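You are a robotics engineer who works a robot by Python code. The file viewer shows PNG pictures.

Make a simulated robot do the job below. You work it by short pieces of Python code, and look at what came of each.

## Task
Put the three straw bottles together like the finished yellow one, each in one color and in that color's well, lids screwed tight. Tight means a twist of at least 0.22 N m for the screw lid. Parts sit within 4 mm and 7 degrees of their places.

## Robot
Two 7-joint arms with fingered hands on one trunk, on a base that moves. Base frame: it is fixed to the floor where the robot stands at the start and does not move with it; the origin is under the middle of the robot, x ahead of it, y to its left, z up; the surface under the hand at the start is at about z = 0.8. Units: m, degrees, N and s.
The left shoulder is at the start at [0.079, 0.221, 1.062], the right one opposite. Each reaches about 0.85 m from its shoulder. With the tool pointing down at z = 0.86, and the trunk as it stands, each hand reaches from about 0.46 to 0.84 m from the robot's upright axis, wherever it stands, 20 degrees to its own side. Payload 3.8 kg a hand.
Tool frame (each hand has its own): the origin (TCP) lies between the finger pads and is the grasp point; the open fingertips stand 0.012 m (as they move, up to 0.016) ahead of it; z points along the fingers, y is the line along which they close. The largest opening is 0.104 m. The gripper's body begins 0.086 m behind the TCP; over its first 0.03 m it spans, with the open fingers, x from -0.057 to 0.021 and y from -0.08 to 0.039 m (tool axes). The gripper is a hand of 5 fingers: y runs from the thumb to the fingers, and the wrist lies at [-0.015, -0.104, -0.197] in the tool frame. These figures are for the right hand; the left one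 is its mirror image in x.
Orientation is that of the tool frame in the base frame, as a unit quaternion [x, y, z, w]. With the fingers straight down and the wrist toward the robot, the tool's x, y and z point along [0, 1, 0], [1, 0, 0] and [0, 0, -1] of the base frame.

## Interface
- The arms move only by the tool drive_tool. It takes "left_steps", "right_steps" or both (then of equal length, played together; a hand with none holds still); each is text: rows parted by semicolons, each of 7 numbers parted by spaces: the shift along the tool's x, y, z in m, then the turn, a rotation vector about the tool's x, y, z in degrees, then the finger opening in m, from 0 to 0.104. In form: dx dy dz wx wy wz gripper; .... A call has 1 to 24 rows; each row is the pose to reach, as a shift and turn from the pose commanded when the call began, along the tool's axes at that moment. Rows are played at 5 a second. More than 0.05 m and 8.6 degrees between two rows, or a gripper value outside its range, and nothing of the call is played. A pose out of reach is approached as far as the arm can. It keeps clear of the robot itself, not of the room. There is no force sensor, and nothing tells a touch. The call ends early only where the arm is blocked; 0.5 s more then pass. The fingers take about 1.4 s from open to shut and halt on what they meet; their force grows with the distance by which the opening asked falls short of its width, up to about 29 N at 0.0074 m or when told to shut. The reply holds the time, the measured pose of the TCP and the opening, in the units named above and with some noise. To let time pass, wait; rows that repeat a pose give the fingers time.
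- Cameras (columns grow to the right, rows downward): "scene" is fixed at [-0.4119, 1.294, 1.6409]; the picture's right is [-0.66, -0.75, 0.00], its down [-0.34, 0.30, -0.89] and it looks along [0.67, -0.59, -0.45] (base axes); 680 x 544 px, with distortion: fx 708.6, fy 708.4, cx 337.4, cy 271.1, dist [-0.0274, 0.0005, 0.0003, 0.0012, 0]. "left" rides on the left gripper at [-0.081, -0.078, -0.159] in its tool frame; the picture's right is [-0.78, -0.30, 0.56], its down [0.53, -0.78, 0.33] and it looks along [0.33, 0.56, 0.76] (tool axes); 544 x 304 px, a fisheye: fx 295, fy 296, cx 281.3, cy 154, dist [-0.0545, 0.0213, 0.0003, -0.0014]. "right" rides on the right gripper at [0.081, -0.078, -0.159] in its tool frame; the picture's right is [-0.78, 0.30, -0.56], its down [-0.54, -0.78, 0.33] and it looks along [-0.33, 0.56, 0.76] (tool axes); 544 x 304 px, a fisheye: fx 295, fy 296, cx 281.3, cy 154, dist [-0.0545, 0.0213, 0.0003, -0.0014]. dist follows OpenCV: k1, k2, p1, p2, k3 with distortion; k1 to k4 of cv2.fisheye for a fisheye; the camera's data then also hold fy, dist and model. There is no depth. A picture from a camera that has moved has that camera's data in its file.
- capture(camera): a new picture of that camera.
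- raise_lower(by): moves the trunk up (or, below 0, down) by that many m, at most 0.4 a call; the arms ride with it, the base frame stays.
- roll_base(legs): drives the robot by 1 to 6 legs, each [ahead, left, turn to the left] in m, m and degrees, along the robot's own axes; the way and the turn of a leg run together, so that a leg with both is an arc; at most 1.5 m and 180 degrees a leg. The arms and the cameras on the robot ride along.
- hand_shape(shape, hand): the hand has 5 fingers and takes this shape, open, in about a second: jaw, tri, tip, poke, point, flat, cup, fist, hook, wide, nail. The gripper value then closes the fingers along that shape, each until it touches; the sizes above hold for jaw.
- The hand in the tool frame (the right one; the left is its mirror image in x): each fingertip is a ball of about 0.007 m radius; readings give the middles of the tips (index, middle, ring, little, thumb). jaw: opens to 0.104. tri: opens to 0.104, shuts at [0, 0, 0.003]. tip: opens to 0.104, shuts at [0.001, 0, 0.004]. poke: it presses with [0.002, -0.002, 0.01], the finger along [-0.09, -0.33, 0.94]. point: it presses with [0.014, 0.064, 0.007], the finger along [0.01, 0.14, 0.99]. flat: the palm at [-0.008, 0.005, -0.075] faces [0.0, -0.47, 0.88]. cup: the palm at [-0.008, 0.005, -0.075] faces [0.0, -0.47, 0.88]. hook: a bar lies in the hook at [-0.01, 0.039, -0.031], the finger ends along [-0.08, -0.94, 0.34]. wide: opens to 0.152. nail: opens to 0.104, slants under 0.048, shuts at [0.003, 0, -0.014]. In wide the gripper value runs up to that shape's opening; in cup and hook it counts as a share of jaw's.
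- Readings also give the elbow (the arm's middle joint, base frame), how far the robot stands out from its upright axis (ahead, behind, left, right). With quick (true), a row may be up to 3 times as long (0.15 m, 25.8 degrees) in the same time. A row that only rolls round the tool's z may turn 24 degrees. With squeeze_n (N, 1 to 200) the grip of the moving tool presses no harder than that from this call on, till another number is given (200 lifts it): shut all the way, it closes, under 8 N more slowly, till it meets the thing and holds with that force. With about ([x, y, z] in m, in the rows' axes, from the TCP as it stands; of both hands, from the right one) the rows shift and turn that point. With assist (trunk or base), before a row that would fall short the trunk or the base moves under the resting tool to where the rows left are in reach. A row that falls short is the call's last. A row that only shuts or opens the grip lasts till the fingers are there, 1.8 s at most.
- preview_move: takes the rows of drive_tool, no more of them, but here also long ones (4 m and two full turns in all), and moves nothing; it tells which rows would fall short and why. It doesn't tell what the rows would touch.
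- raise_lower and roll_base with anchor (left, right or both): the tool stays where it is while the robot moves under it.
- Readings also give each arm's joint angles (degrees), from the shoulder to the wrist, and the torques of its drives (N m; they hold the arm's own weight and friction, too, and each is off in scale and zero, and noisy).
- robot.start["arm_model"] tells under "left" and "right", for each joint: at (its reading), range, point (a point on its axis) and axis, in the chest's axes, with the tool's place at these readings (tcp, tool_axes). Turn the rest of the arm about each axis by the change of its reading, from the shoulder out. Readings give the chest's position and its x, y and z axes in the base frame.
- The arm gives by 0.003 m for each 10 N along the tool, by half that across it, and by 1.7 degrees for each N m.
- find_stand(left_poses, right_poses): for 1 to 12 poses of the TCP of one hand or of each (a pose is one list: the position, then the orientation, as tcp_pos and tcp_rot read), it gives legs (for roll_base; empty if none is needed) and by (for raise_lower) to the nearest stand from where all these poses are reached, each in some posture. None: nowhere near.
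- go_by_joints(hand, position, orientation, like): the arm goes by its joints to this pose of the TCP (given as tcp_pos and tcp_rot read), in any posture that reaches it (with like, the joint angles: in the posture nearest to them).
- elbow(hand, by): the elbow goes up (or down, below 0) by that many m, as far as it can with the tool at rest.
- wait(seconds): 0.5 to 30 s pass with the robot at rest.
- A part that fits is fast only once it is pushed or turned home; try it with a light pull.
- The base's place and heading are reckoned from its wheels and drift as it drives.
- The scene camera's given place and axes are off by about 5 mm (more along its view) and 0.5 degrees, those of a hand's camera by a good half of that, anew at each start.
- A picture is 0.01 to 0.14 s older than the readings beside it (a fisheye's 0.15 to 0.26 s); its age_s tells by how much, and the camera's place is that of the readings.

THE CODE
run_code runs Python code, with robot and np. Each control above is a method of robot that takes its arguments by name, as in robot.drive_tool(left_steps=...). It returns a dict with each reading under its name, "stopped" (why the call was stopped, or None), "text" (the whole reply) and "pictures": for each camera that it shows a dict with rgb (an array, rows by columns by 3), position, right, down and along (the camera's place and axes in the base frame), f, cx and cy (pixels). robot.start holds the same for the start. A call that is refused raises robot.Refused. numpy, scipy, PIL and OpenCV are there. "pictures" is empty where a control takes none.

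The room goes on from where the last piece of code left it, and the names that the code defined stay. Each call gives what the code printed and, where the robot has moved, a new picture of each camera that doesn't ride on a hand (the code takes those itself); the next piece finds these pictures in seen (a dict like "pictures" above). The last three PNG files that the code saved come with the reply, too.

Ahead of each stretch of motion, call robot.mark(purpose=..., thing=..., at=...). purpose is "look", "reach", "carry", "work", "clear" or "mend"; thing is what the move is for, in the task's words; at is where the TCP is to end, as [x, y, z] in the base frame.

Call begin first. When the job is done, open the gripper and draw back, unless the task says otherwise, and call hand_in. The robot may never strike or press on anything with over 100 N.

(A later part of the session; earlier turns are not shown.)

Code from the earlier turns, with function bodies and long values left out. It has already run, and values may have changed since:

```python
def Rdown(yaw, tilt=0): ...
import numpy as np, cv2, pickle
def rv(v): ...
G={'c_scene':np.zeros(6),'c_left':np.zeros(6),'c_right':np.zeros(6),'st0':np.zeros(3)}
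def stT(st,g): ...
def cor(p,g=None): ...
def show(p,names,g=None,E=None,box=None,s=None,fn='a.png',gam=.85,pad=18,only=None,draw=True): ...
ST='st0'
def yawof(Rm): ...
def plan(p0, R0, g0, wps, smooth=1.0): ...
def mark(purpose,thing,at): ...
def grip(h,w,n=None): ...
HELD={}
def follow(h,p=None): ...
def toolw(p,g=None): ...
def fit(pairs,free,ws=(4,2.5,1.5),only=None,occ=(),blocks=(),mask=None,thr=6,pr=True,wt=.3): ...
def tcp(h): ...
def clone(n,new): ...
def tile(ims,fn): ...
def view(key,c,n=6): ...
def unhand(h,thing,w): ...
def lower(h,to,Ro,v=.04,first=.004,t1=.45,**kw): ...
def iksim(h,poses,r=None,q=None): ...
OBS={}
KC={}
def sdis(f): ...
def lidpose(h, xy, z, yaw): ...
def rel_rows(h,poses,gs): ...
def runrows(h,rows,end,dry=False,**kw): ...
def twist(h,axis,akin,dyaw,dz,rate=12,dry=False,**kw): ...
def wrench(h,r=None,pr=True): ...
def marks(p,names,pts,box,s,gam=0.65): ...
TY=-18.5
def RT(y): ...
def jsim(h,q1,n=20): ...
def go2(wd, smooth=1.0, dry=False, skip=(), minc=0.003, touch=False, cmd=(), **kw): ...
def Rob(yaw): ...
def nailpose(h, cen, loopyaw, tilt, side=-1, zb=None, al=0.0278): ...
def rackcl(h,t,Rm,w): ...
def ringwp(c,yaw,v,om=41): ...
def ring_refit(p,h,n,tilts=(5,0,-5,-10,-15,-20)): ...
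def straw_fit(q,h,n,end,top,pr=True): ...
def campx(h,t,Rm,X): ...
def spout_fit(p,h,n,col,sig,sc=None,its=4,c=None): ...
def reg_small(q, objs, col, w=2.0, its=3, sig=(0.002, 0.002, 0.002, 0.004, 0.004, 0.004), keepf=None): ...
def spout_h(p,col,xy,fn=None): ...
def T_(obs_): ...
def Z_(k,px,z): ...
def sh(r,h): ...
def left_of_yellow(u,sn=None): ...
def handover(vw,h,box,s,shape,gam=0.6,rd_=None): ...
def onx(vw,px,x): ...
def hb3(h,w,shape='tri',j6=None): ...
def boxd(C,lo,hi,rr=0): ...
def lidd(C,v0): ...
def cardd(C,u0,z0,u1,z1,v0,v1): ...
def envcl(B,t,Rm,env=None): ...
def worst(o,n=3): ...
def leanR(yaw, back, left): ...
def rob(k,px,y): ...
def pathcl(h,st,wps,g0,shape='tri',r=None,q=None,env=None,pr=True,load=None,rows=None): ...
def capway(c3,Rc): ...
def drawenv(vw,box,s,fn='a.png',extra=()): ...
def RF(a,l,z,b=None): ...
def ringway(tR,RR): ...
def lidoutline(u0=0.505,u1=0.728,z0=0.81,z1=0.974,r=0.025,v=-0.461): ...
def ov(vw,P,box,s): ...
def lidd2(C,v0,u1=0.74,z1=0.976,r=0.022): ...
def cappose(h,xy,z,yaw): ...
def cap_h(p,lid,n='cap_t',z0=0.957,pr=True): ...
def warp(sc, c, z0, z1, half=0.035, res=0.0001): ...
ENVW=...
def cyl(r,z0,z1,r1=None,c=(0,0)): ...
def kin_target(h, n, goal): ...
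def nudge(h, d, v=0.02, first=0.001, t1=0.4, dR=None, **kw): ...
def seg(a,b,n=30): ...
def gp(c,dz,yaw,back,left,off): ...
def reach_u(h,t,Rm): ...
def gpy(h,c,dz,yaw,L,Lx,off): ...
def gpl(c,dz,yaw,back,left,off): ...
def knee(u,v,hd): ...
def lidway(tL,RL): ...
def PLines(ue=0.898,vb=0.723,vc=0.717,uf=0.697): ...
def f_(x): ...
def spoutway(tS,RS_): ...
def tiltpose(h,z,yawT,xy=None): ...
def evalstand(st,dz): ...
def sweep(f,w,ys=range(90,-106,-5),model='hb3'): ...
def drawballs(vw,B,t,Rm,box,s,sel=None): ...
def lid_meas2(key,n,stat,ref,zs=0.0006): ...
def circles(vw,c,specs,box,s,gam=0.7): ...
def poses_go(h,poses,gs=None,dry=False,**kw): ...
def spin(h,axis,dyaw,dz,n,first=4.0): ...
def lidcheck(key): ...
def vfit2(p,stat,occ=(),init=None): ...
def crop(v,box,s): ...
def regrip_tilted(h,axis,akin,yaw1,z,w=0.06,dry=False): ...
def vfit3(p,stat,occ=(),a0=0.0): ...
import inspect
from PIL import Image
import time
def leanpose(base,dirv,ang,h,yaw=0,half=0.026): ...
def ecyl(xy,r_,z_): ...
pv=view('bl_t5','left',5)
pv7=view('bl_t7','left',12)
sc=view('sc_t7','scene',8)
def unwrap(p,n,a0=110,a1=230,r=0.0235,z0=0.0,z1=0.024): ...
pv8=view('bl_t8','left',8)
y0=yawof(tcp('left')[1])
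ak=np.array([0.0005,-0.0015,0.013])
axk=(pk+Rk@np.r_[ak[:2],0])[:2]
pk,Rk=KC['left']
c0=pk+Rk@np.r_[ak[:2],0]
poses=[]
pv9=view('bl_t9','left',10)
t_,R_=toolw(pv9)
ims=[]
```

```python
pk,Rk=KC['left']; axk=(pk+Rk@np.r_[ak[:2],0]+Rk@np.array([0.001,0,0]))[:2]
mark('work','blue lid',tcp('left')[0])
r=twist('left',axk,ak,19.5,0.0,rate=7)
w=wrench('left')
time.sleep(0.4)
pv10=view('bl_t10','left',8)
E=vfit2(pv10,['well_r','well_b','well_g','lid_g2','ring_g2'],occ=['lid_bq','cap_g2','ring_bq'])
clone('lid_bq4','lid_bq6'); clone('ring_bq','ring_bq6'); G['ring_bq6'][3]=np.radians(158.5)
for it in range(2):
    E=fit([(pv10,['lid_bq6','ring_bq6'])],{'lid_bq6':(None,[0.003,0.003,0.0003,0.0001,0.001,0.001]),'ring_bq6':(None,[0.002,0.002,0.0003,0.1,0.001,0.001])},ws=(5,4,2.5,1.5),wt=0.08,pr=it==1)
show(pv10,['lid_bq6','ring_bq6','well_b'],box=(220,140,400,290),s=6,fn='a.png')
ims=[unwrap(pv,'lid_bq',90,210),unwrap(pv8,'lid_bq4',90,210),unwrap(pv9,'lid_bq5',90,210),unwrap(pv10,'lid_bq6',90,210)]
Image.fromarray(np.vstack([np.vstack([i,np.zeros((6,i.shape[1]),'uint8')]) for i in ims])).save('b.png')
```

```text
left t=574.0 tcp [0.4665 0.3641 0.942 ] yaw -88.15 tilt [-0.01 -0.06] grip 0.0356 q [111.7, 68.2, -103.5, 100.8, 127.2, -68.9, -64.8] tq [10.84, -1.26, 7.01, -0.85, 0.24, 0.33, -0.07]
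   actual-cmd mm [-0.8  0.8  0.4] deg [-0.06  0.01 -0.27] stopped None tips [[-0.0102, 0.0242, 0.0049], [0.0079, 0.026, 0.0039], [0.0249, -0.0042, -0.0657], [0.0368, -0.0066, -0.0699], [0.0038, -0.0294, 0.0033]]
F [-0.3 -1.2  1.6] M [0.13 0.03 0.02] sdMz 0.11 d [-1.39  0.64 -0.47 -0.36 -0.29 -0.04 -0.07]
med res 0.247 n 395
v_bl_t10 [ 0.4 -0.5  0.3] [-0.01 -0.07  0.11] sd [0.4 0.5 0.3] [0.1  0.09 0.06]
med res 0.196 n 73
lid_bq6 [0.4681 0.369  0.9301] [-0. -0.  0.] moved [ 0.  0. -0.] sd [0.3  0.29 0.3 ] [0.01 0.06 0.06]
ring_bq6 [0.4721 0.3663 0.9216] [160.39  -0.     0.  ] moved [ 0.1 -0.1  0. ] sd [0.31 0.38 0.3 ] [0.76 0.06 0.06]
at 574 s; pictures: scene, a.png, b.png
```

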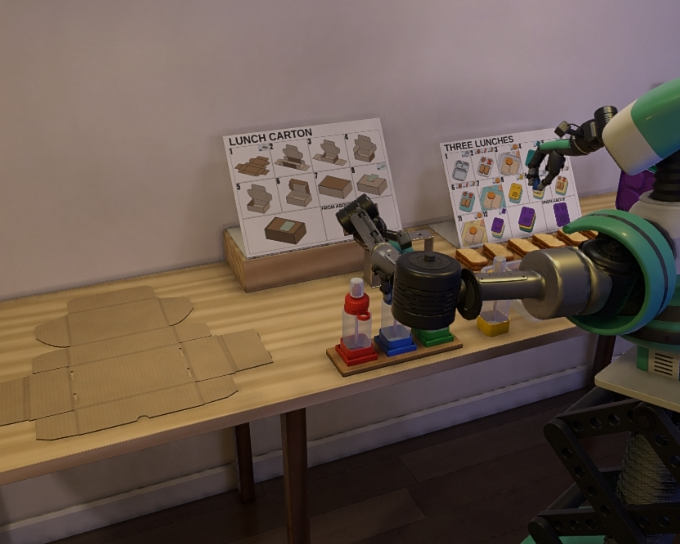

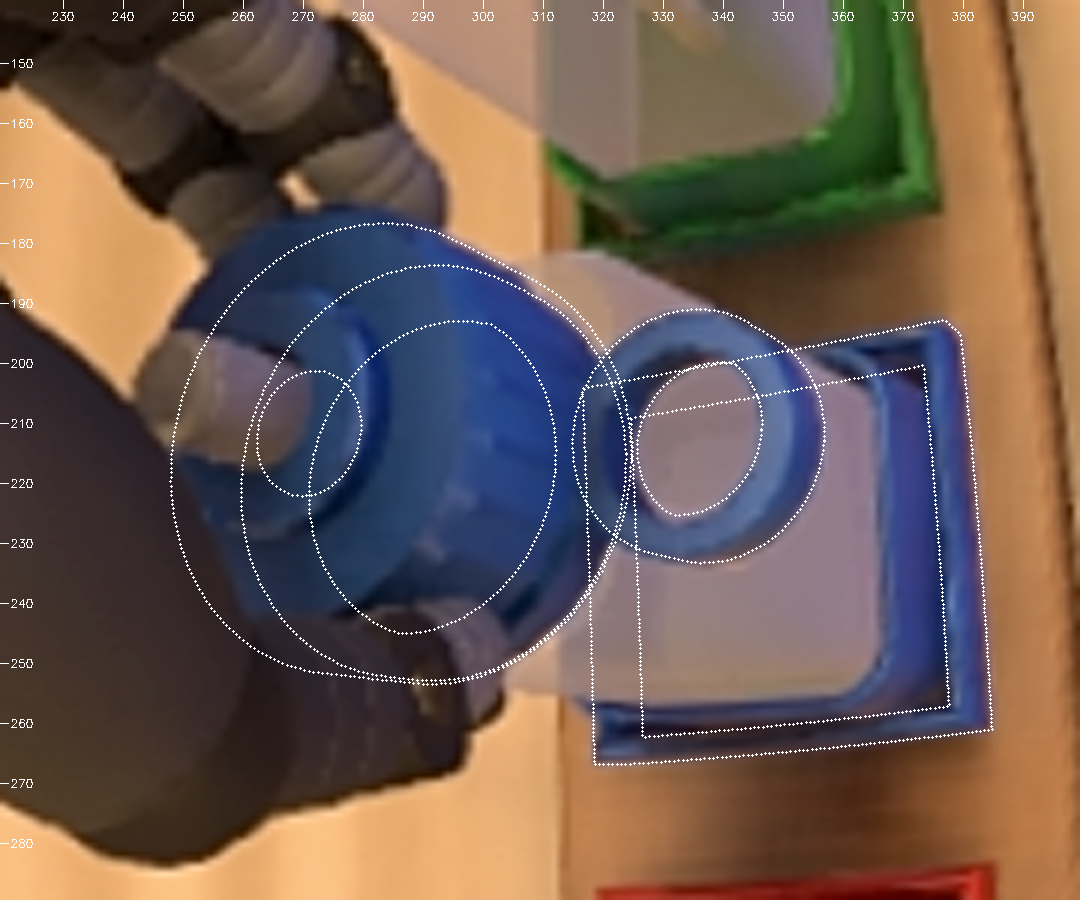

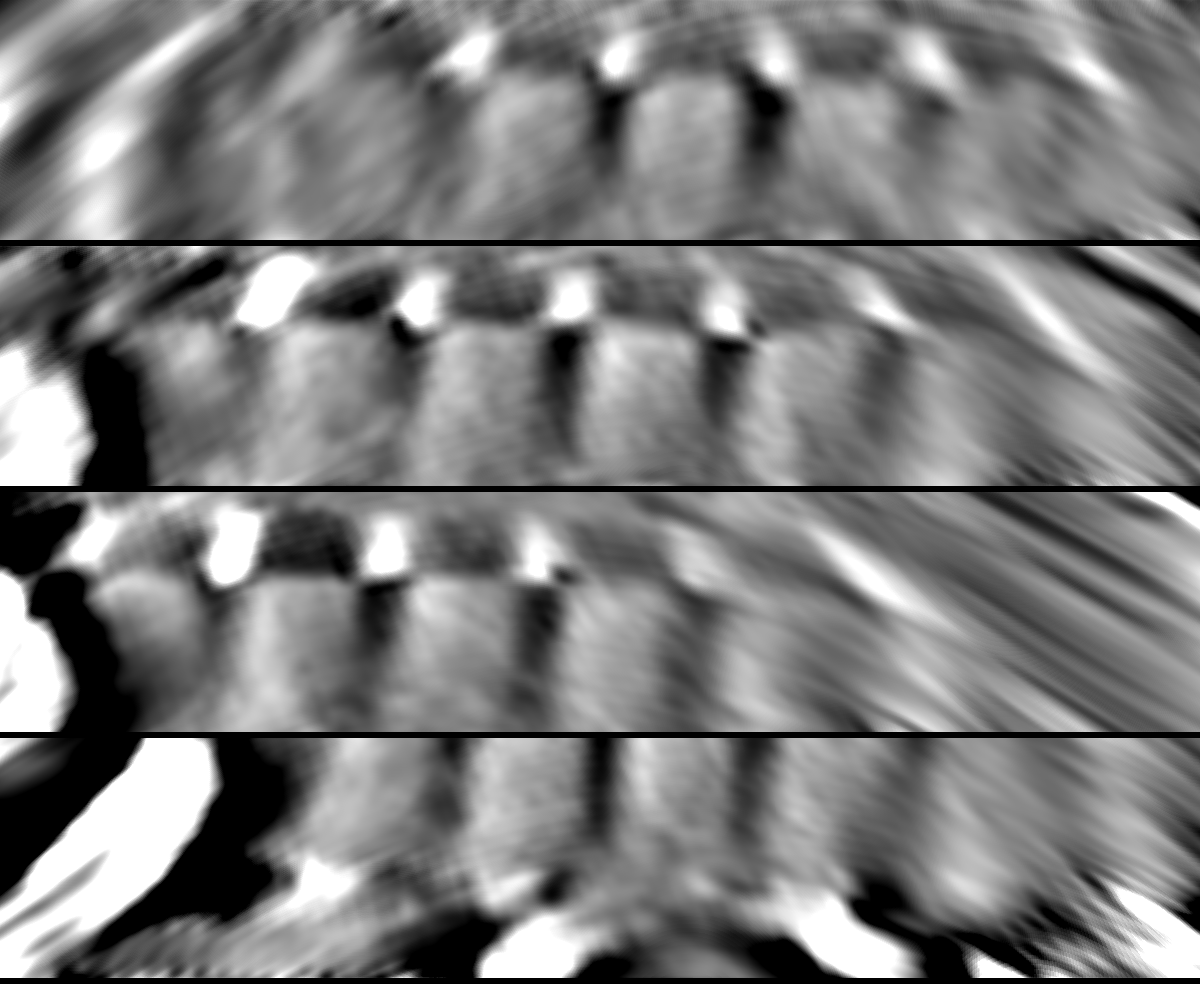

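```python
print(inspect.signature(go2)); print(sdis(lidpose)[:900]); print(sdis(RF)[:500])
AXB=np.array([0.4677,0.366])
ENVB=dict(ENVW); ENVB['blue_lid']=ecyl(AXB,0.0245,0.953); ENVB['blue_stub']=ecyl(AXB,0.005,0.969); ENVB['blue_loop']=ecyl(AXB+0.035*np.array([np.cos(np.radians(160)),np.sin(np.radians(160))]),0.014,0.929)
pr0,Rr0=tcp('right')
for yw in [0,20,35,50,65,80]:
    t1,R1=lidpose('right',AXB,1.02,TY+yw); t2,R2=lidpose('right',AXB,0.9755,TY+yw); t3,R3=lidpose('right',AXB,0.956,TY+yw)
    wps=[(t1+[0,-0.05,0.02],R1,None,0.25,42),(t1,R1,None,0.15),(t2,R2,None,0.08),(t3,R3,None,0.04)]
    print(yw, np.round(t3,4)); o=pathcl('right',(pr0,Rr0),wps,0.0,'tri',env=ENVB,load=0.018)
```

```text
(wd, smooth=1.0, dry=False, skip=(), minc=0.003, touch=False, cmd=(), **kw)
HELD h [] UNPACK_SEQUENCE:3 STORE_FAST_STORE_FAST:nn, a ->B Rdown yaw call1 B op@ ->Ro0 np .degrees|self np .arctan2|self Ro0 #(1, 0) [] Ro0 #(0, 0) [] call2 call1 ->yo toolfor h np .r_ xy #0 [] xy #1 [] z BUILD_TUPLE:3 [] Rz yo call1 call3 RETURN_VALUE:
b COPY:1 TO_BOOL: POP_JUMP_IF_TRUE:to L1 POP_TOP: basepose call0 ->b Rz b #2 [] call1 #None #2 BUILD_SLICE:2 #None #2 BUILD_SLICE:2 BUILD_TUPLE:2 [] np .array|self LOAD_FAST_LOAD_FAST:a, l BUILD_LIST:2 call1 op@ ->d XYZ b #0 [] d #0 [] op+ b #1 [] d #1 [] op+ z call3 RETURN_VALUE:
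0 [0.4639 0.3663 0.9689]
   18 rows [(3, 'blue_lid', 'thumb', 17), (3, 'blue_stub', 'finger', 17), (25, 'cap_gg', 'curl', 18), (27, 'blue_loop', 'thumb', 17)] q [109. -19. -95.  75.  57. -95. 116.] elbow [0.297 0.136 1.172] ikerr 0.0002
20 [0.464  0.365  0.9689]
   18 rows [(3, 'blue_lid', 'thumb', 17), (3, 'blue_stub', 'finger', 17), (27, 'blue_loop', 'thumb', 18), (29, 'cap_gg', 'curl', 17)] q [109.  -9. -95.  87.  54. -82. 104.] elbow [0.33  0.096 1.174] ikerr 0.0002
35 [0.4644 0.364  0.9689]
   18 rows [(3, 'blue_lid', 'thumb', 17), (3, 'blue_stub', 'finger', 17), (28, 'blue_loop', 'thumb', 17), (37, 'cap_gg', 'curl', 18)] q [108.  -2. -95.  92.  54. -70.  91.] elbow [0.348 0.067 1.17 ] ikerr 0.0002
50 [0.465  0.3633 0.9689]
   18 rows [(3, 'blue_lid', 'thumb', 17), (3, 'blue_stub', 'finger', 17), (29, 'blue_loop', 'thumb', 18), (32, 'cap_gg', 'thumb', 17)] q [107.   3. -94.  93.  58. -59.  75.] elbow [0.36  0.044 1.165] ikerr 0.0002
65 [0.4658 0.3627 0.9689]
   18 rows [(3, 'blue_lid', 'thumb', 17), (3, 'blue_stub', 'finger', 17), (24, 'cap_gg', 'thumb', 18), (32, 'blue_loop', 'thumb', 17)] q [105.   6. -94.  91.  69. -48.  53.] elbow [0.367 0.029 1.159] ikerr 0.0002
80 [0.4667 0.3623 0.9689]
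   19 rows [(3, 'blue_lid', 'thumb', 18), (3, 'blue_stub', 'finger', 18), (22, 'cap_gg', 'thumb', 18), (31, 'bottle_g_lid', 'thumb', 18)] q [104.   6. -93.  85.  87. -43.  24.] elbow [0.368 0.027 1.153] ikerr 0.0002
at 574 s; pictures: none, as the robot has not moved
```

```python
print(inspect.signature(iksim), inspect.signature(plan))
def armpts(h,st,wps,g0):
    rows=plan(*st,g0,wps)
    rr=np.vstack([np.r_[np.zeros(6),g0],rows])
    poses=[(st[0]+st[1]@x[:3], st[1]@rv(np.radians(x[3:6]))) for x in rr]
    sim=iksim(h,poses); A,tt=stT(ST,G)
    return [(s[0],s[1]@A.T+tt,s[2]) for s in sim],poses
cs=np.array(cor(sc)['position'])
def segd(a,b,c,d):
    P=a+np.linspace(0,1,60)[:,None]*(b-a); Q=c+np.linspace(0,1,20)[:,None]*(d-c)
    return np.min(np.linalg.norm(P[:,None]-Q[None],axis=-1))
def los(pt,t):
    out=[]
    for xy in [G['lid_r2'][:2],AXB,G['lid_g2'][:2],G['lid_y'][:2]]:
        m=9
        for z in [0.82,0.9,0.99]:
            e=np.r_[xy,z]; s=e+(cs-e)*0.6
            for (a,b,rad) in [(pt[1],pt[3],0.07),(pt[3],pt[5],0.055),(pt[5],t,0.06)]:
                m=min(m,segd(s,e,a,b)-rad)
        out.append(round(m,3))
    return out
pl0,Rl0=tcp('left')
for (a,l,z,yw) in [(0.45,0.38,1.07,-30),(0.42,0.36,1.2,-30),(0.42,0.30,1.25,-30),(0.32,0.25,1.1,-40),(0.30,0.18,1.12,-50),(0.25,0.45,1.0,-20),(0.45,0.55,1.2,-10),(0.5,0.35,1.25,-40),(0.15,0.5,1.0,0)]:
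    wps=[(pl0+[0,0,0.07],Rl0,0.056,0.1),(RF(a,l,z),RT(yw),0.056,0.25,42)]
    s,poses=armpts('left',(pl0,Rl0),wps,0.056)
    print((a,l,z,yw),np.round(s[-1][0]),np.round(s[-1][1][3],3),'err %.4f'%s[-1][2],los(s[-1][1],poses[-1][0]),len(poses))
```

```text
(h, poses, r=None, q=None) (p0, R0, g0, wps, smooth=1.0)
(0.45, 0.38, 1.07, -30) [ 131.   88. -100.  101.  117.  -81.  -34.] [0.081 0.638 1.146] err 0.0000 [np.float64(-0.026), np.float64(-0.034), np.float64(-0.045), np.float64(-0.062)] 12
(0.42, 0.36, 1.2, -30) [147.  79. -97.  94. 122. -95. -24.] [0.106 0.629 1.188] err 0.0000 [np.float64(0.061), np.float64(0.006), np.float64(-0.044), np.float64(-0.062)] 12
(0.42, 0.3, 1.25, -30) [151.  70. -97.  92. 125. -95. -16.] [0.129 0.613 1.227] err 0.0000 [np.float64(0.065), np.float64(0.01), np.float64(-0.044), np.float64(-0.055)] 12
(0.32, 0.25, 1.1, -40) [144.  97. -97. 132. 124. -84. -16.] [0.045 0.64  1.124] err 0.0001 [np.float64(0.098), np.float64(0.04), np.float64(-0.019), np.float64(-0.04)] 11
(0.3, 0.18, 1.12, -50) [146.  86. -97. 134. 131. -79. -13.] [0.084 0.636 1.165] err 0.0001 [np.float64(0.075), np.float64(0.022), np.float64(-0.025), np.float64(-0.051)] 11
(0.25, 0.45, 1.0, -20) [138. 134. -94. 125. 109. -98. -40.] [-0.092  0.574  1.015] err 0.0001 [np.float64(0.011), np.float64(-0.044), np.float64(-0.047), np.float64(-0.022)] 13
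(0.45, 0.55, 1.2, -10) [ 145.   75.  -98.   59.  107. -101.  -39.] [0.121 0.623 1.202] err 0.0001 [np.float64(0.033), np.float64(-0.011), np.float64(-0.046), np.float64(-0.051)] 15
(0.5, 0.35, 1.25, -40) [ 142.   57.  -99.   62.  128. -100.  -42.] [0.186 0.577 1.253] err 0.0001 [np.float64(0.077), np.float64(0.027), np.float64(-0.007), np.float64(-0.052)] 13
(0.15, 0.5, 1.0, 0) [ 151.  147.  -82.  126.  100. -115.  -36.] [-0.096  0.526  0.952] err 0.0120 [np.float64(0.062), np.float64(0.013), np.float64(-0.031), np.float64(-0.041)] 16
at 574 s; pictures: none, as the robot has not moved
```

```python
PL=RF(0.48,0.47,1.22)
wl=[(pl0+[0,0,0.065],Rl0,0.056,0.09),(PL,RT(-30),0.056,0.25,42)]
s,poses=armpts('left',(pl0,Rl0),wl,0.056); print(np.round(s[-1][0]),los(s[-1][1],poses[-1][0]),len(poses))
o=pathcl('left',(pl0,Rl0),wl,0.056,'tri',env=ENVB)
YS=TY+35
t1,R1=lidpose('right',AXB,1.025,YS); t2,R2=lidpose('right',AXB,0.992,YS)
wr=[(t1+[0,-0.06,0.02],R1,None,0.18,42),(t1,R1,None,0.12),(t2,R2,None,0.08)]
o=pathcl('right',(pr0,Rr0),wr,0.0,'tri',env=ENVB,load=0.018)
s2,poses2=armpts('right',(pr0,Rr0),wr,0.0)
n=max(len(poses),len(poses2))
for i in range(n):
    a=poses[min(i,len(poses)-1)]; b=poses2[min(i,len(poses2)-1)]
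    print(i,np.round(a[0],3),np.round(b[0],3),round(np.linalg.norm(a[0]-b[0]),3),end=' | ')
print(sdis(go2)[:1800])
```

```text
[ 142.   65.  -99.   55.  120. -104.  -48.] [np.float64(0.059), np.float64(0.003), np.float64(-0.042), np.float64(-0.063)] 14
   13 rows [(1, 'blue_lid', 'thumb', 0), (7, 'bottle_g_lid', 'finger', 0), (14, 'blue_stub', 'curl', 0), (15, 'cap_gg', 'finger', 0)] q [ 142.   65.  -99.   55.  120. -104.  -48.] elbow [-0.039  0.621  1.229] ikerr 0.0004
   19 rows [(26, 'blue_stub', 'thumb', 19), (39, 'blue_lid', 'thumb', 19), (56, 'cap_gg', 'thumb', 13), (58, 'cap_rr', 'finger', 19)] q [112.  -2. -93.  91.  59. -71.  89.] elbow [0.344 0.065 1.195] ikerr 0.0002
0 [0.467 0.364 0.942] [ 0.47  -0.11   1.058] 0.487 | 1 [0.467 0.364 0.944] [ 0.47  -0.106  1.058] 0.484 | 2 [0.467 0.364 0.955] [ 0.469 -0.083  1.058] 0.459 | 3 [0.467 0.364 0.972] [ 0.469 -0.048  1.058] 0.421 | 4 [0.467 0.364 0.989] [ 0.468 -0.013  1.058] 0.383 | 5 [0.467 0.371 1.009] [0.468 0.022 1.058] 0.352 | 6 [0.467 0.399 1.038] [0.468 0.058 1.058] 0.342 | 7 [0.468 0.435 1.07 ] [0.467 0.093 1.058] 0.342 | 8 [0.469 0.471 1.102] [0.467 0.129 1.058] 0.346 | 9 [0.469 0.508 1.134] [0.466 0.164 1.058] 0.352 | 10 [0.47  0.544 1.166] [0.466 0.199 1.058] 0.361 | 11 [0.471 0.58  1.197] [0.465 0.235 1.058] 0.372 | 12 [0.471 0.602 1.217] [0.465 0.27  1.058] 0.368 | 13 [0.471 0.606 1.22 ] [0.464 0.303 1.056] 0.345 | 14 [0.471 0.606 1.22 ] [0.464 0.327 1.05 ] 0.326 | 15 [0.471 0.606 1.22 ] [0.464 0.349 1.042] 0.312 | 16 [0.471 0.606 1.22 ] [0.464 0.362 1.032] 0.308 | 17 [0.471 0.606 1.22 ] [0.464 0.364 1.017] 0.316 | 18 [0.471 0.606 1.22 ] [0.464 0.364 1.006] 0.323 | 19 [0.471 0.606 1.22 ] [0.464 0.364 1.005] 0.324 | MAKE_CELL:rows BUILD_MAP:0 ->rowsd BUILD_MAP:0 ->sts #True ->allok wd .items|self call0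 GET_ITER: EXTENDED_ARG:1 FOR_ITER:to L9 UNPACK_SEQUENCE:2 STORE_FAST_STORE_FAST:h, wps tcp h call1 ->meas h KC CONTAINS_OP:1 POP_JUMP_IF_FALSE:to L2 meas KC h STORE_SUBSCR: np .linalg .norm|self np .array|self wps #-1 [] #0 [] call1 meas #0 [] op- call1 #0.08 COMPARE_OP:> ->far LOAD_FAST_LOAD_FAST:h, cmd CONTAINS_OP:0 POP_JUMP_IF_FALSE:to L3 CMD h [] JUMP_FORWARD:to L5 far TO_BOOL: POP_JUMP_IF_FALSE:to L4 KC h [] JUMP_FORWARD:to L5 meas ->st plan BUILD_LIST:0 st LIST_EXTEND:1 GRIP h [] LIST_APPEND:1 wps LIST_APPEND:1 smooth LIST_APPEND:1 CALL_INTRINSIC_1:INTRINSIC_LIST_TO_TUPLE CALL_FUNCTION_EX:0 STORE_DEREF:rows rows LOAD_FAST_LOAD_FAST:rowsd, h STORE_SUBSCR: LOAD_FAST_LOAD_FAST:st, sts h STORE_SUBSCR: clearance LOAD_FAST_LOAD_FAST:h, st rows skip call4 UNPACK_SEQUENCE:2 ->c ->q prev h rows call2 UNPACK_SEQUENCE:2 ->ok ->t dry TO_BOOL: POP_JUMP_IF_TRUE:to L6 ok TO_BOOL: POP_JUMP_IF_FALSE:to L6 c minc COMPARE_OP:bool(<) POP_JUMP_IF_FALSE:to L7 print h len rows call1 #'rows:' t call4 POP_TOP: allok bool ok COPY:1 TO_BOOL: POP_JUMP_IF_FALSE:to L8 POP_TOP: c minc COMPARE_OP:>= call1 op&= ->allok EXTENDED_ARG:1 JUMP_BACKWARD:to L1 END_FOR: POP_TOP: len wd call1 #2 COMPARE_OP:bool(==) POP_JUMP_IF_FALSE:to L18 max #<code object <genexpr> at 0x7f5a78789330, file "code180", line 13> MAKE_FUNCTION: rowsd .values|self call0 GET_ITER: call0 call1 ->n wd GET_ITER: LOAD_FAST_AND_CLEAR:h LOAD_FAST_AND_CLEAR:i SWAP:3 L10::0 SWAP:2 GET_ITER: L11::to L16 STORE_FAST_LOAD_FAST:h, h np .array|self range n call1 GET_ITER: LOAD_FAST_AND_CLEAR:i SWAP:2 L12::0 SWAP:2 GET_ITER: L13::to L14 ->i LOAD_FAST_LOAD_FAST:sts, h [] #0 [] LOAD_FAST_LOAD_FAST:sts, h [] #1 [] LOAD_FAST_LOAD_FAST:rowsd, h [] min i len LO
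at 574 s; pictures: none, as the robot has not moved
```

```python
r=unhand('left','blue lid',0.056)
HELD.pop('left',None)
pl0,Rl0=tcp('left')
wl=[(pl0+[0,0,0.065],Rl0,0.056,0.09),(PL,RT(-30),0.056,0.25,42)]
print([k for k in OBS.keys()])
sk=tuple(k for k in OBS.keys() if k.endswith('_b') or '_b_' in k or k.startswith('ring_b') or k.startswith('lid_b'))
print(sk)
ok=go2({'left':wl,'right':wr},dry=True,skip=sk)
print(ok)
```

```text
['yel_cap', 'yel_lid', 'yel_loop', 'bottle_r', 'boot_r', 'boot_b', 'boot_g', 'cap_2', 'lunch0', 'lunch1', 'lunch2', 'lunch3', 'lunch4', 'lunch5', 'lunch6', 'lunch7', 'lunch8', 'lunchb0', 'lunchb1', 'lunchb2', 'lunchb3', 'lunchb4', 'lunchb5', 'well_r', 'well_b', 'well_g', 'bottle_r_lid', 'bottle_r_loop', 'cap_rr', 'box0', 'box1', 'box2', 'box3', 'box4', 'box5', 'box6', 'box7', 'box8', 'box9', 'box10', 'box11', 'box12', 'box13', 'box14', 'box15', 'box16', 'box17', 'box18', 'box19', 'box20', 'box21', 'box22', 'box23', 'box24', 'box25', 'box26', 'box27', 'box28', 'box29', 'box30', 'box31', 'box32', 'box33', 'box34', 'box35', 'box36', 'box37', 'box38', 'box39', 'box40', 'box41', 'box42', 'box43', 'box44', 'box45', 'box46', 'box47', 'card48', 'card49', 'card50', 'card51', 'card52', 'card53', 'card54', 'card55', 'card56', 'card57', 'card58', 'card59', 'card60', 'card61', 'card62', 'card63', 'card64', 'card65', 'card66', 'card67', 'card68', 'card69', 'card70', 'card71', 'card72', 'card73', 'card74', 'card75', 'card76', 'card77', 'card78', 'card79', 'card80', 'card81', 'card82', 'card83', 'card84', 'card85', 'card86', 'card87', 'card88', 'card89', 'card90', 'card91', 'card92', 'card93', 'card94', 'card95', 'card96', 'card97', 'card98', 'card99', 'card100', 'card101', 'card102', 'card103', 'card104', 'card105', 'card106', 'card107', 'card108', 'card109',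 'card110', 'card111', 'card112', 'card113', 'card114', 'card115', 'card116', 'card117', 'card118', 'card119', 'card120', 'card121', 'card122', 'card123', 'card124', 'card125', 'card126', 'card127', 'card128', 'card129', 'card130', 'card131', 'card132', 'card133', 'card134', 'card135', 'card136', 'card137', 'card138', 'card139', 'card140', 'card141', 'card142', 'card143', 'card144', 'card145', 'card146', 'card147', 'card148', 'card149', 'card150', 'card151', 'card152', 'card153', 'card154', 'card155', 'card156', 'card157', 'card158', 'card159', 'card160', 'card161', 'card162', 'card163', 'card164', 'card165', 'card166', 'card167', 'wall168', 'wall169', 'wall170', 'wall171', 'wall172', 'wall173', 'wall174', 'wall175', 'wall176', 'wall177', 'wall178', 'wall179', 'wall180', 'wall181', 'wall182', 'wall183', 'wall184', 'wall185', 'wall186', 'wall187', 'wall188', 'wall189', 'wall190', 'wall191', 'wall192', 'wall193', 'wall194', 'wall195', 'wall196', 'wall197', 'wall198', 'wall199', 'wall200', 'wall201', 'wall202', 'wall203', 'wall204', 'wall205', 'wall206', 'wall207', 'wall208', 'wall209', 'wall210', 'wall211', 'bottle_b', 'bottle_b_neck', 'bottle_g', 'bottle_g_neck', 'rack0', 'rack1', 'rack2', 'rack3', 'rack4', 'rack5', 'rack6', 'rack7', 'rack8', 'rack9', 'rack10', 'rack11', 'ring_g_loop', 'ring_g_band', 'bottle_g_lid', 'spout_gg', 'cap_gg', 'ring_b_loop', 'straw_b']
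('boot_b', 'well_b', 'bottle_b', 'bottle_b_neck', 'ring_b_loop', 'straw_b')
   clear: {'bottle_r_lid': (23, 'thumb', 0), 'cap_rr': (26, 'thumb', 0), 'bottle_g': (29, 'finger', 0), 'bottle_g_neck': (21, 'finger', 0), 'ring_g_band': (22, 'finger', 0), 'bottle_g_lid': (10, 'finger', 0), 'spout_gg': (16, 'finger', 0), 'cap_gg': (11, 'finger', 0)} elbow end [0.161 0.594 1.229] q [ 142.   65.  -99.   55.  120. -104.  -48.] ikerr 0.0004
left 13 rows: every row is in reach
   clear: {} elbow end [ 0.34  -0.058  1.195] q [112.  -2. -93.  91.  59. -71.  89.] ikerr 0.0002
right 19 rows: every row is in reach
tcp-tcp distance [0.48 0.46 0.42 0.38 0.35 0.34 0.34 0.35 0.35 0.36 0.37 0.37 0.34 0.33 0.31 0.31 0.32 0.32 0.32]
True
at 576 s; pictures: scene
```

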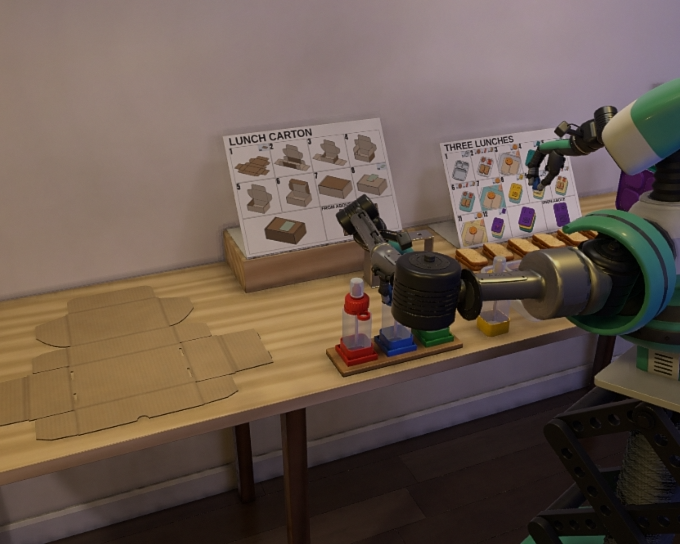

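```python
mark('carry','blue spout',t2)
r=go2({'left':wl,'right':wr},skip=sk)
time.sleep(0.4)
pr1=view('sp_b1','right',6)
sc=view('sc_sp1','scene',10)
follow('right',pr1)
clone('straw_b','straw_bq'); G['straw_bq'][:2]=AXB
G['lid_bq']=np.r_[AXB,0.9301,0,0,0]; G['ring_bq']=np.array([0.4685,0.3675,0.9215,np.radians(160),0,0])
show(pr1,['spout_bh','lid_bq','ring_bq','straw_bq','lid_r2','ring_r4','lid_g2','well_r','well_b','well_g','ring_g2'],box=(0,0,544,304),s=3,fn='a.png')
show(sc,['spout_bh','lid_bq','ring_bq','lid_r2','ring_r4','well_r','well_b','well_g','ring_g2'],box=(330,235,470,375),s=7,fn='b.png')
```

```text
clear: {'bottle_r_lid': (23, 'thumb', 0), 'cap_rr': (26, 'thumb', 0), 'bottle_g': (29, 'finger', 0), 'bottle_g_neck': (21, 'finger', 0), 'ring_g_band': (22, 'finger', 0), 'bottle_g_lid': (10, 'finger', 0), 'spout_gg': (16, 'finger', 0), 'cap_gg': (11, 'finger', 0)} elbow end [0.161 0.594 1.229] q [ 142.   65.  -99.   55.  120. -104.  -48.] ikerr 0.0004
   clear: {} elbow end [ 0.34  -0.058  1.195] q [112.  -2. -93.  91.  59. -71.  89.] ikerr 0.0002
tcp-tcp distance [0.48 0.46 0.42 0.38 0.35 0.34 0.34 0.35 0.35 0.36 0.37 0.37 0.34 0.33 0.31 0.31 0.32 0.32 0.32]
left t=580.2 tcp [0.4701 0.6064 1.2208] yaw -48.32 tilt [0.27 0.04] grip 0.0559 q [132.8, 67.5, -88.3, 58.7, 115.5, -102.9, -46.7] tq [10.73, -6.62, 5.56, 0.68, 0.49, 0.55, -0.02]
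   actual-aim uvz mm [-1.4  0.1  0.8] elbow [0.1562, 0.6018, 1.2299]
right t=580.2 tcp [0.4638 0.3632 1.0042] yaw 16.27 tilt [ 5.01 11.44] grip 0.0131 q [106.2, -2.2, -92.1, 90.8, 54.0, -72.0, 88.7] tq [15.4, 0.59, 8.59, -1.65, -0.84, 0.24, 0.0]
   actual-aim uvz mm [-0.3 -1.  -0.7] elbow [0.3352, -0.0588, 1.1883]
at 580 s; pictures: scene, a.png, b.png
```

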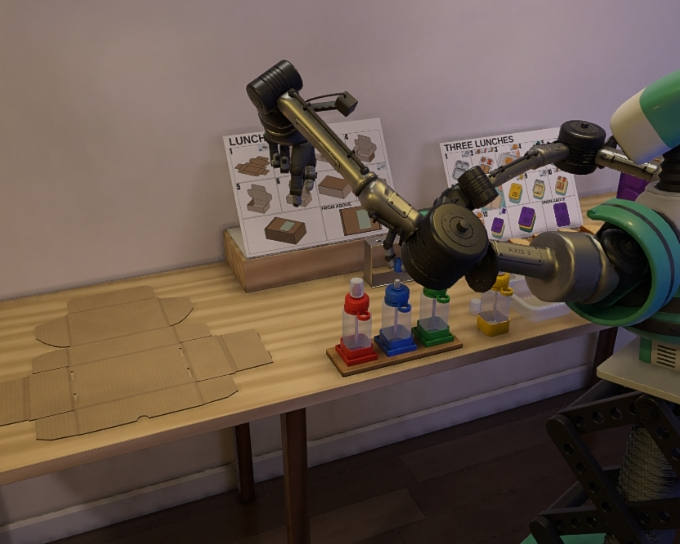

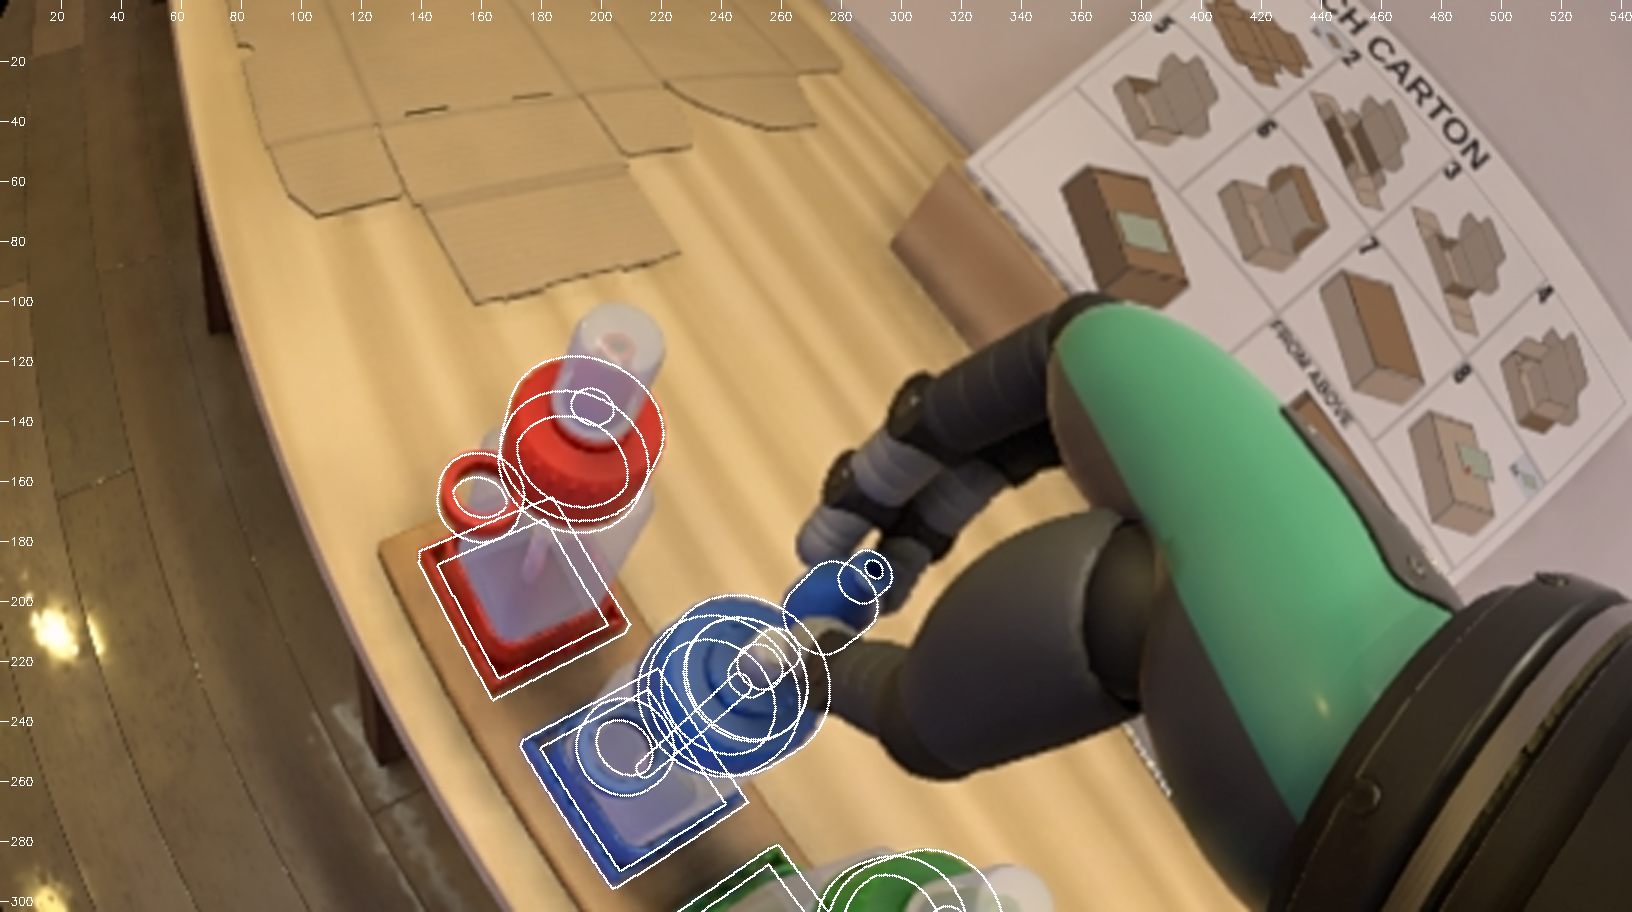

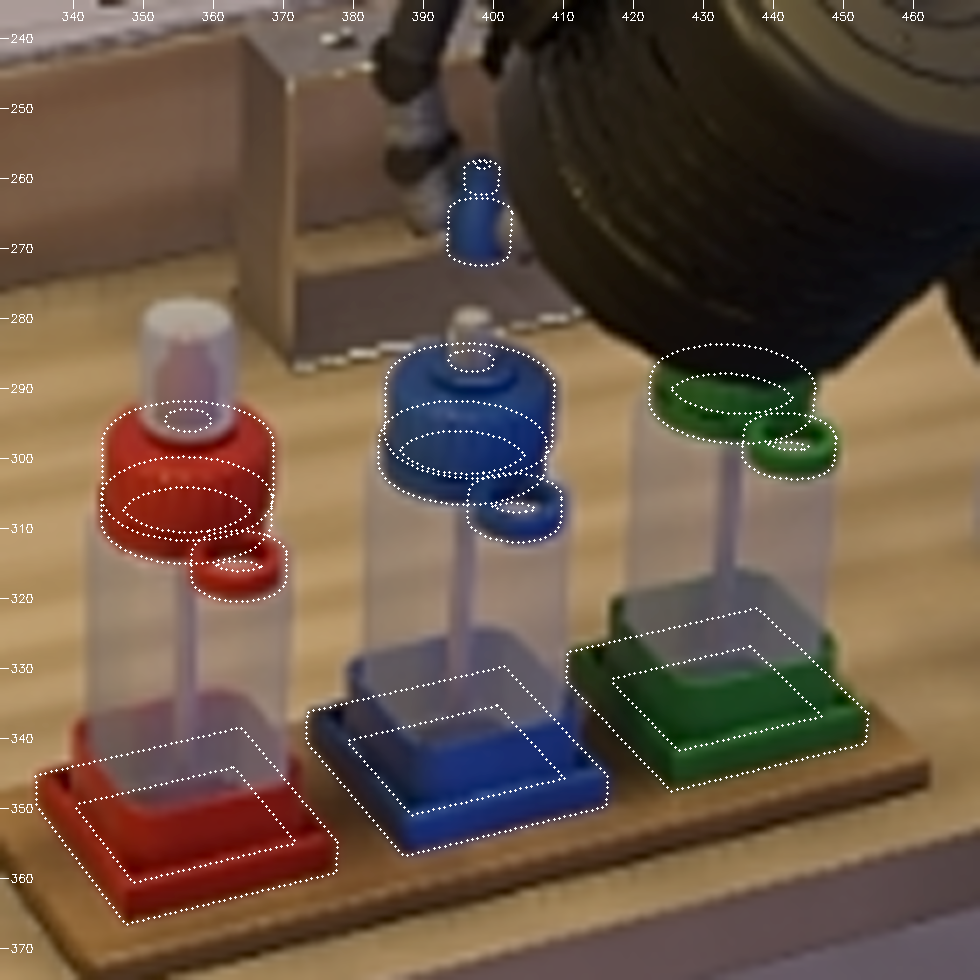

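```python
print(sdis(spout_fit)[:3500]); print(); print(sdis(follow)[:900]); print(); print(sdis(lower)[:2000]); print(); print(sdis(spout_h)[:1500])
```

```text
opose G n [] call1 UNPACK_SEQUENCE:2 STORE_FAST_STORE_FAST:Ro, to pj cor p call1 LOAD_FAST_LOAD_FAST:to, Ro np .array|self #0 #0 G #'d_spout' [] #3 [] BUILD_LIST:3 call1 op@ op+ #None [] call2 #0 [] ->c0 darkc LOAD_FAST_LOAD_FAST:p, c POP_JUMP_IF_NOT_NONE:to L1 c0 JUMP_FORWARD:to L2 c #5 #('r',) CALL_KW:3 ->c G n [] .copy|self call0 ->prior BUILD_LIST:0 ->pts range its call1 GET_ITER: EXTENDED_ARG:1 FOR_ITER:to L15 ->it opose G n [] call1 UNPACK_SEQUENCE:2 STORE_FAST_STORE_FAST:Ro, to pj cor p call1 LOAD_FAST_LOAD_FAST:to, Ro np .array|self BUILD_LIST:0 #(0, 0, 0.004) LIST_EXTEND:1 call1 op@ op+ #None [] call2 #0 [] ->cb pb2 LOAD_FAST_LOAD_FAST:p, n c call3 BUILD_LIST:1 ->bl BUILD_LIST:0 ->pts it #0 COMPARE_OP:bool(>) EXTENDED_ARG:1 POP_JUMP_IF_FALSE:to L12 np .array|self cedges LOAD_FAST_LOAD_FAST:p, n #'out' col #2.5 #('w',) CALL_KW:5 call1 ->a1 np .array|self cedges LOAD_FAST_LOAD_FAST:p, n #'tip' col #2.5 #('w',) CALL_KW:5 call1 ->a2 len a1 call1 TO_BOOL: POP_JUMP_IF_FALSE:to L6 a1 h #'left' COMPARE_OP:bool(==) POP_JUMP_IF_FALSE:to L4 a1 #None #None BUILD_SLICE:2 #0 BUILD_TUPLE:2 [] cb #0 [] #2 op+ COMPARE_OP:> JUMP_FORWARD:to L5 a1 #None #None BUILD_SLICE:2 #0 BUILD_TUPLE:2 [] cb #0 [] #2 op- COMPARE_OP:< a1 #None #None BUILD_SLICE:2 #1 BUILD_TUPLE:2 [] cb #1 [] #7 op+ COMPARE_OP:< op& [] ->a1 len a1 call1 TO_BOOL: POP_JUMP_IF_FALSE:to L7 bl .append|self hb2 LOAD_FAST_LOAD_FAST:p, n #'out' a1 #0.5 call5 call1 POP_TOP: pts list a1 call1 op+= ->pts len a2 call1 TO_BOOL: POP_JUMP_IF_FALSE:to L8 bl .append|self hb2 LOAD_FAST_LOAD_FAST:p, n #'tip' a2 #0.7 call5 call1 POP_TOP: pts list a2 call1 op+= ->pts sc POP_JUMP_IF_NONE:to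 L12 #('out', 'tip') GET_ITER: FOR_ITER:to L11 ->part cedges LOAD_FAST_LOAD_FAST:sc, n part col #1.5 #('w',) CALL_KW:5 ->a3 len a3 call1 TO_BOOL: POP_JUMP_IF_TRUE:to L10 JUMP_BACKWARD:to L9 L10::bl .append|self hb2 LOAD_FAST_LOAD_FAST:sc, n part a3 #0.6 call5 call1 POP_TOP: JUMP_BACKWARD:to L9 L11::END_FOR POP_TOP: L12::it #0 COMPARE_OP:bool(>) POP_JUMP_IF_FALSE:to L13 list sig call1 JUMP_FORWARD:to L14 L13::0 #(0.004, 0.004, 1e-05, 0, 1e-05, 1e-05) LIST_EXTEND:1 L14::s_ solve2 LOAD_FAST_LOAD_FAST:bl, n prior s_ BUILD_TUPLE:2 BUILD_MAP:1 call2 UNPACK_SEQUENCE:2 ->g ->SD G .update|self g call1 POP_TOP: EXTENDED_ARG:1 JUMP_BACKWARD:to L3 L15::END_FOR POP_TOP: print n G n [] #None #3 BINARY_SLICE: np .degrees|self G n [] #4 #None BINARY_SLICE: call1 #'sd' np .round|self np .array|self LOAD_FAST_CHECK:SD n [] call1 BUILD_LIST:0 #(1000.0, 1000.0, 1000.0, 57, 57, 57) LIST_EXTEND:1 op* #2 call2 #'npts' len pts call1 call7 POP_TOP: inhand LOAD_FAST_LOAD_FAST:h, n p call3 POP_TOP: np .array|self LOAD_FAST_LOAD_FAST:pts, c BUILD_LIST:1 op+ call1 RETURN_VALUE:

p POP_JUMP_IF_NONE:to L1 toolw p call1 JUMP_FORWARD:to L2 tcp h call1 UNPACK_SEQUENCE:2 STORE_FAST_STORE_FAST:t, Rm HELD h [] UNPACK_SEQUENCE:3 STORE_FAST_STORE_FAST:n, a ->B setT LOAD_FAST_LOAD_FAST:n, t LOAD_FAST_LOAD_FAST:Rm, a op@ op+ LOAD_FAST_LOAD_FAST:Rm, B op@ call3 POP_TOP: RETURN_CONST:None

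toolfor LOAD_FAST_LOAD_FAST:h, to Ro call3 UNPACK_SEQUENCE:2 STORE_FAST_STORE_FAST:t, Rm tcp h call1 UNPACK_SEQUENCE:2 STORE_FAST_STORE_FAST:p0, R0 t .copy|self call0 ->mid max p0 #2 [] first op- t #2 [] call2 mid #2 STORE_SUBSCR: go LOAD_FAST_LOAD_FAST:h, mid Rm #None max np .linalg .norm|self LOAD_FAST_LOAD_FAST:mid, p0 op- call1 t1 op/ #0.001 call2 BUILD_TUPLE:4 LOAD_FAST_LOAD_FAST:t, Rm #None v BUILD_TUPLE:4 BUILD_LIST:2 BUILD_TUPLE:2 BUILD_MAP:0 kw DICT_MERGE:1 CALL_FUNCTION_EX:1 RETURN_VALUE:

MAKE_CELL:X #'lid_%st' col op% #'spout_%st' col op% STORE_FAST_STORE_FAST:ns, nl clone #'lid_%s2' col op% nl call2 POP_TOP: clone #'spout_%s2' col op% ns call2 POP_TOP: BUILD_LIST:0 xy LIST_EXTEND:1 #0.93 LIST_APPEND:1 #0 LIST_APPEND:1 #0 LIST_APPEND:1 #0 LIST_APPEND:1 G nl [] #None #None STORE_SLICE: BUILD_LIST:0 xy LIST_EXTEND:1 #0.956 LIST_APPEND:1 #0 LIST_APPEND:1 #0 LIST_APPEND:1 #0 LIST_APPEND:1 G ns [] #None #None STORE_SLICE: cor p call1 ->q gaussian_filter p #'rgb' [] .astype|self float call1 .sum|self #-1 call1 #0.5 call2 ->im range #3 call1 GET_ITER: EXTENDED_ARG:1 FOR_ITER:to L9 ->it BUILD_LIST:0 ->pts pj q np .array|self BUILD_LIST:0 G nl [] #None #2 BINARY_SLICE: LIST_EXTEND:1 #0.9515 LIST_APPEND:1 BUILD_LIST:1 call1 call2 #0 [] ->c np .radians|self np .arange|self #-35 #66 #5 call3 call1 GET_ITER: FOR_ITER:to L4 ->a np .array|self np .cos|self a call1 np .sin|self a call1 BUILD_LIST:2 call1 ->d np .arange|self #12 #24 #0.2 call3 ->rs map_coordinates LOAD_FAST_LOAD_FAST:im, c #1 [] LOAD_FAST_LOAD_FAST:rs, d #1 [] op* op+ c #0 [] LOAD_FAST_LOAD_FAST:rs, d #0 [] op* op+ BUILD_LIST:2 #3 #('order',) CALL_KW:3 ->v v gaussian_filter v #10 #'nearest' #('mode',) CALL_KW:3 op- STORE_FAST_LOAD_FAST:vv, vv #5 #-5 BINARY_SLICE: .argmin|self call0 #5 op+ ->j vv j [] #-8 COMPARE_OP:bool(<)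 POP_JUMP_IF_TRUE:to L3 JUMP_BACKWARD:to L2 pts .append|self LOAD_FAST_LOAD_FAST:c, rs j [] d op* op+ call1 POP_TOP: JUMP_BACKWARD:to L2 END_FOR: POP_TOP: np .array|self pts call1 ->pts np .
at 580 s; pictures: none, as the robot has not moved
```

```python
E=vfit2(pr1,['well_r','well_b','lid_r2','ring_r4'],occ=['lid_bq','cap_r2','ring_bq'])
for it in range(2):
    E=fit([(pr1,['lid_bq','ring_bq']),(sc,['lid_bq','ring_bq'])],{'lid_bq':(None,[0.003,0.003,0.0005,0.0001,0.001,0.001]),'ring_bq':(None,[0.002,0.002,0.0005,0.1,0.001,0.001])},ws=(4,2.5,1.5),wt=0.08,pr=it==1,occ=['spout_bh'])
follow('right',pr1); print('pred',G['spout_bh'][:3],np.degrees(G['spout_bh'][4:]))
q1=dict(pr1); q1.pop('hm',None)
pts=spout_fit(q1,'right','spout_bh','b',[0.002,0.002,0.001,0,0.06,0.06],sc=sc)
G['straw_bq'][:2]=G['lid_bq'][:2]
marks(q1,['spout_bh','straw_bq'],pts,(225,170,315,250),12)
show(sc,['spout_bh','lid_bq','ring_bq'],box=(375,250,420,315),s=14,fn='b.png')
```

```text
med res 0.355 n 346
v_sp_b1 [-1.8 -0.1 -0. ] [-0.09 -0.16  0.18] sd [0.6 0.6 0.4] [0.1  0.1  0.09]
med res 0.173 n 177
lid_bq [0.4657 0.3662 0.93  ] [ 0.  0. -0.] moved [-0.  0. -0.] sd [0.38 0.2  0.45] [0.01 0.06 0.06]
ring_bq [0.4665 0.3683 0.9216] [161.72   0.     0.  ] moved [-0.3  0.   0.1] sd [0.63 0.25 0.44] [2.   0.06 0.06]
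pred [0.466  0.3648 0.9917] [-0.005  -0.3064]
spout_bh [0.4675 0.3656 0.9912] [ 2.7398 -1.9688] sd [0.5  0.17 0.5  0.   0.51 1.03] npts 43
in hand spout_bh [-0.001   0.0035  0.014 ] yaw 86.97 axis [7.27 5.6 ]
at 580 s; pictures: tmp.png, b.png
```

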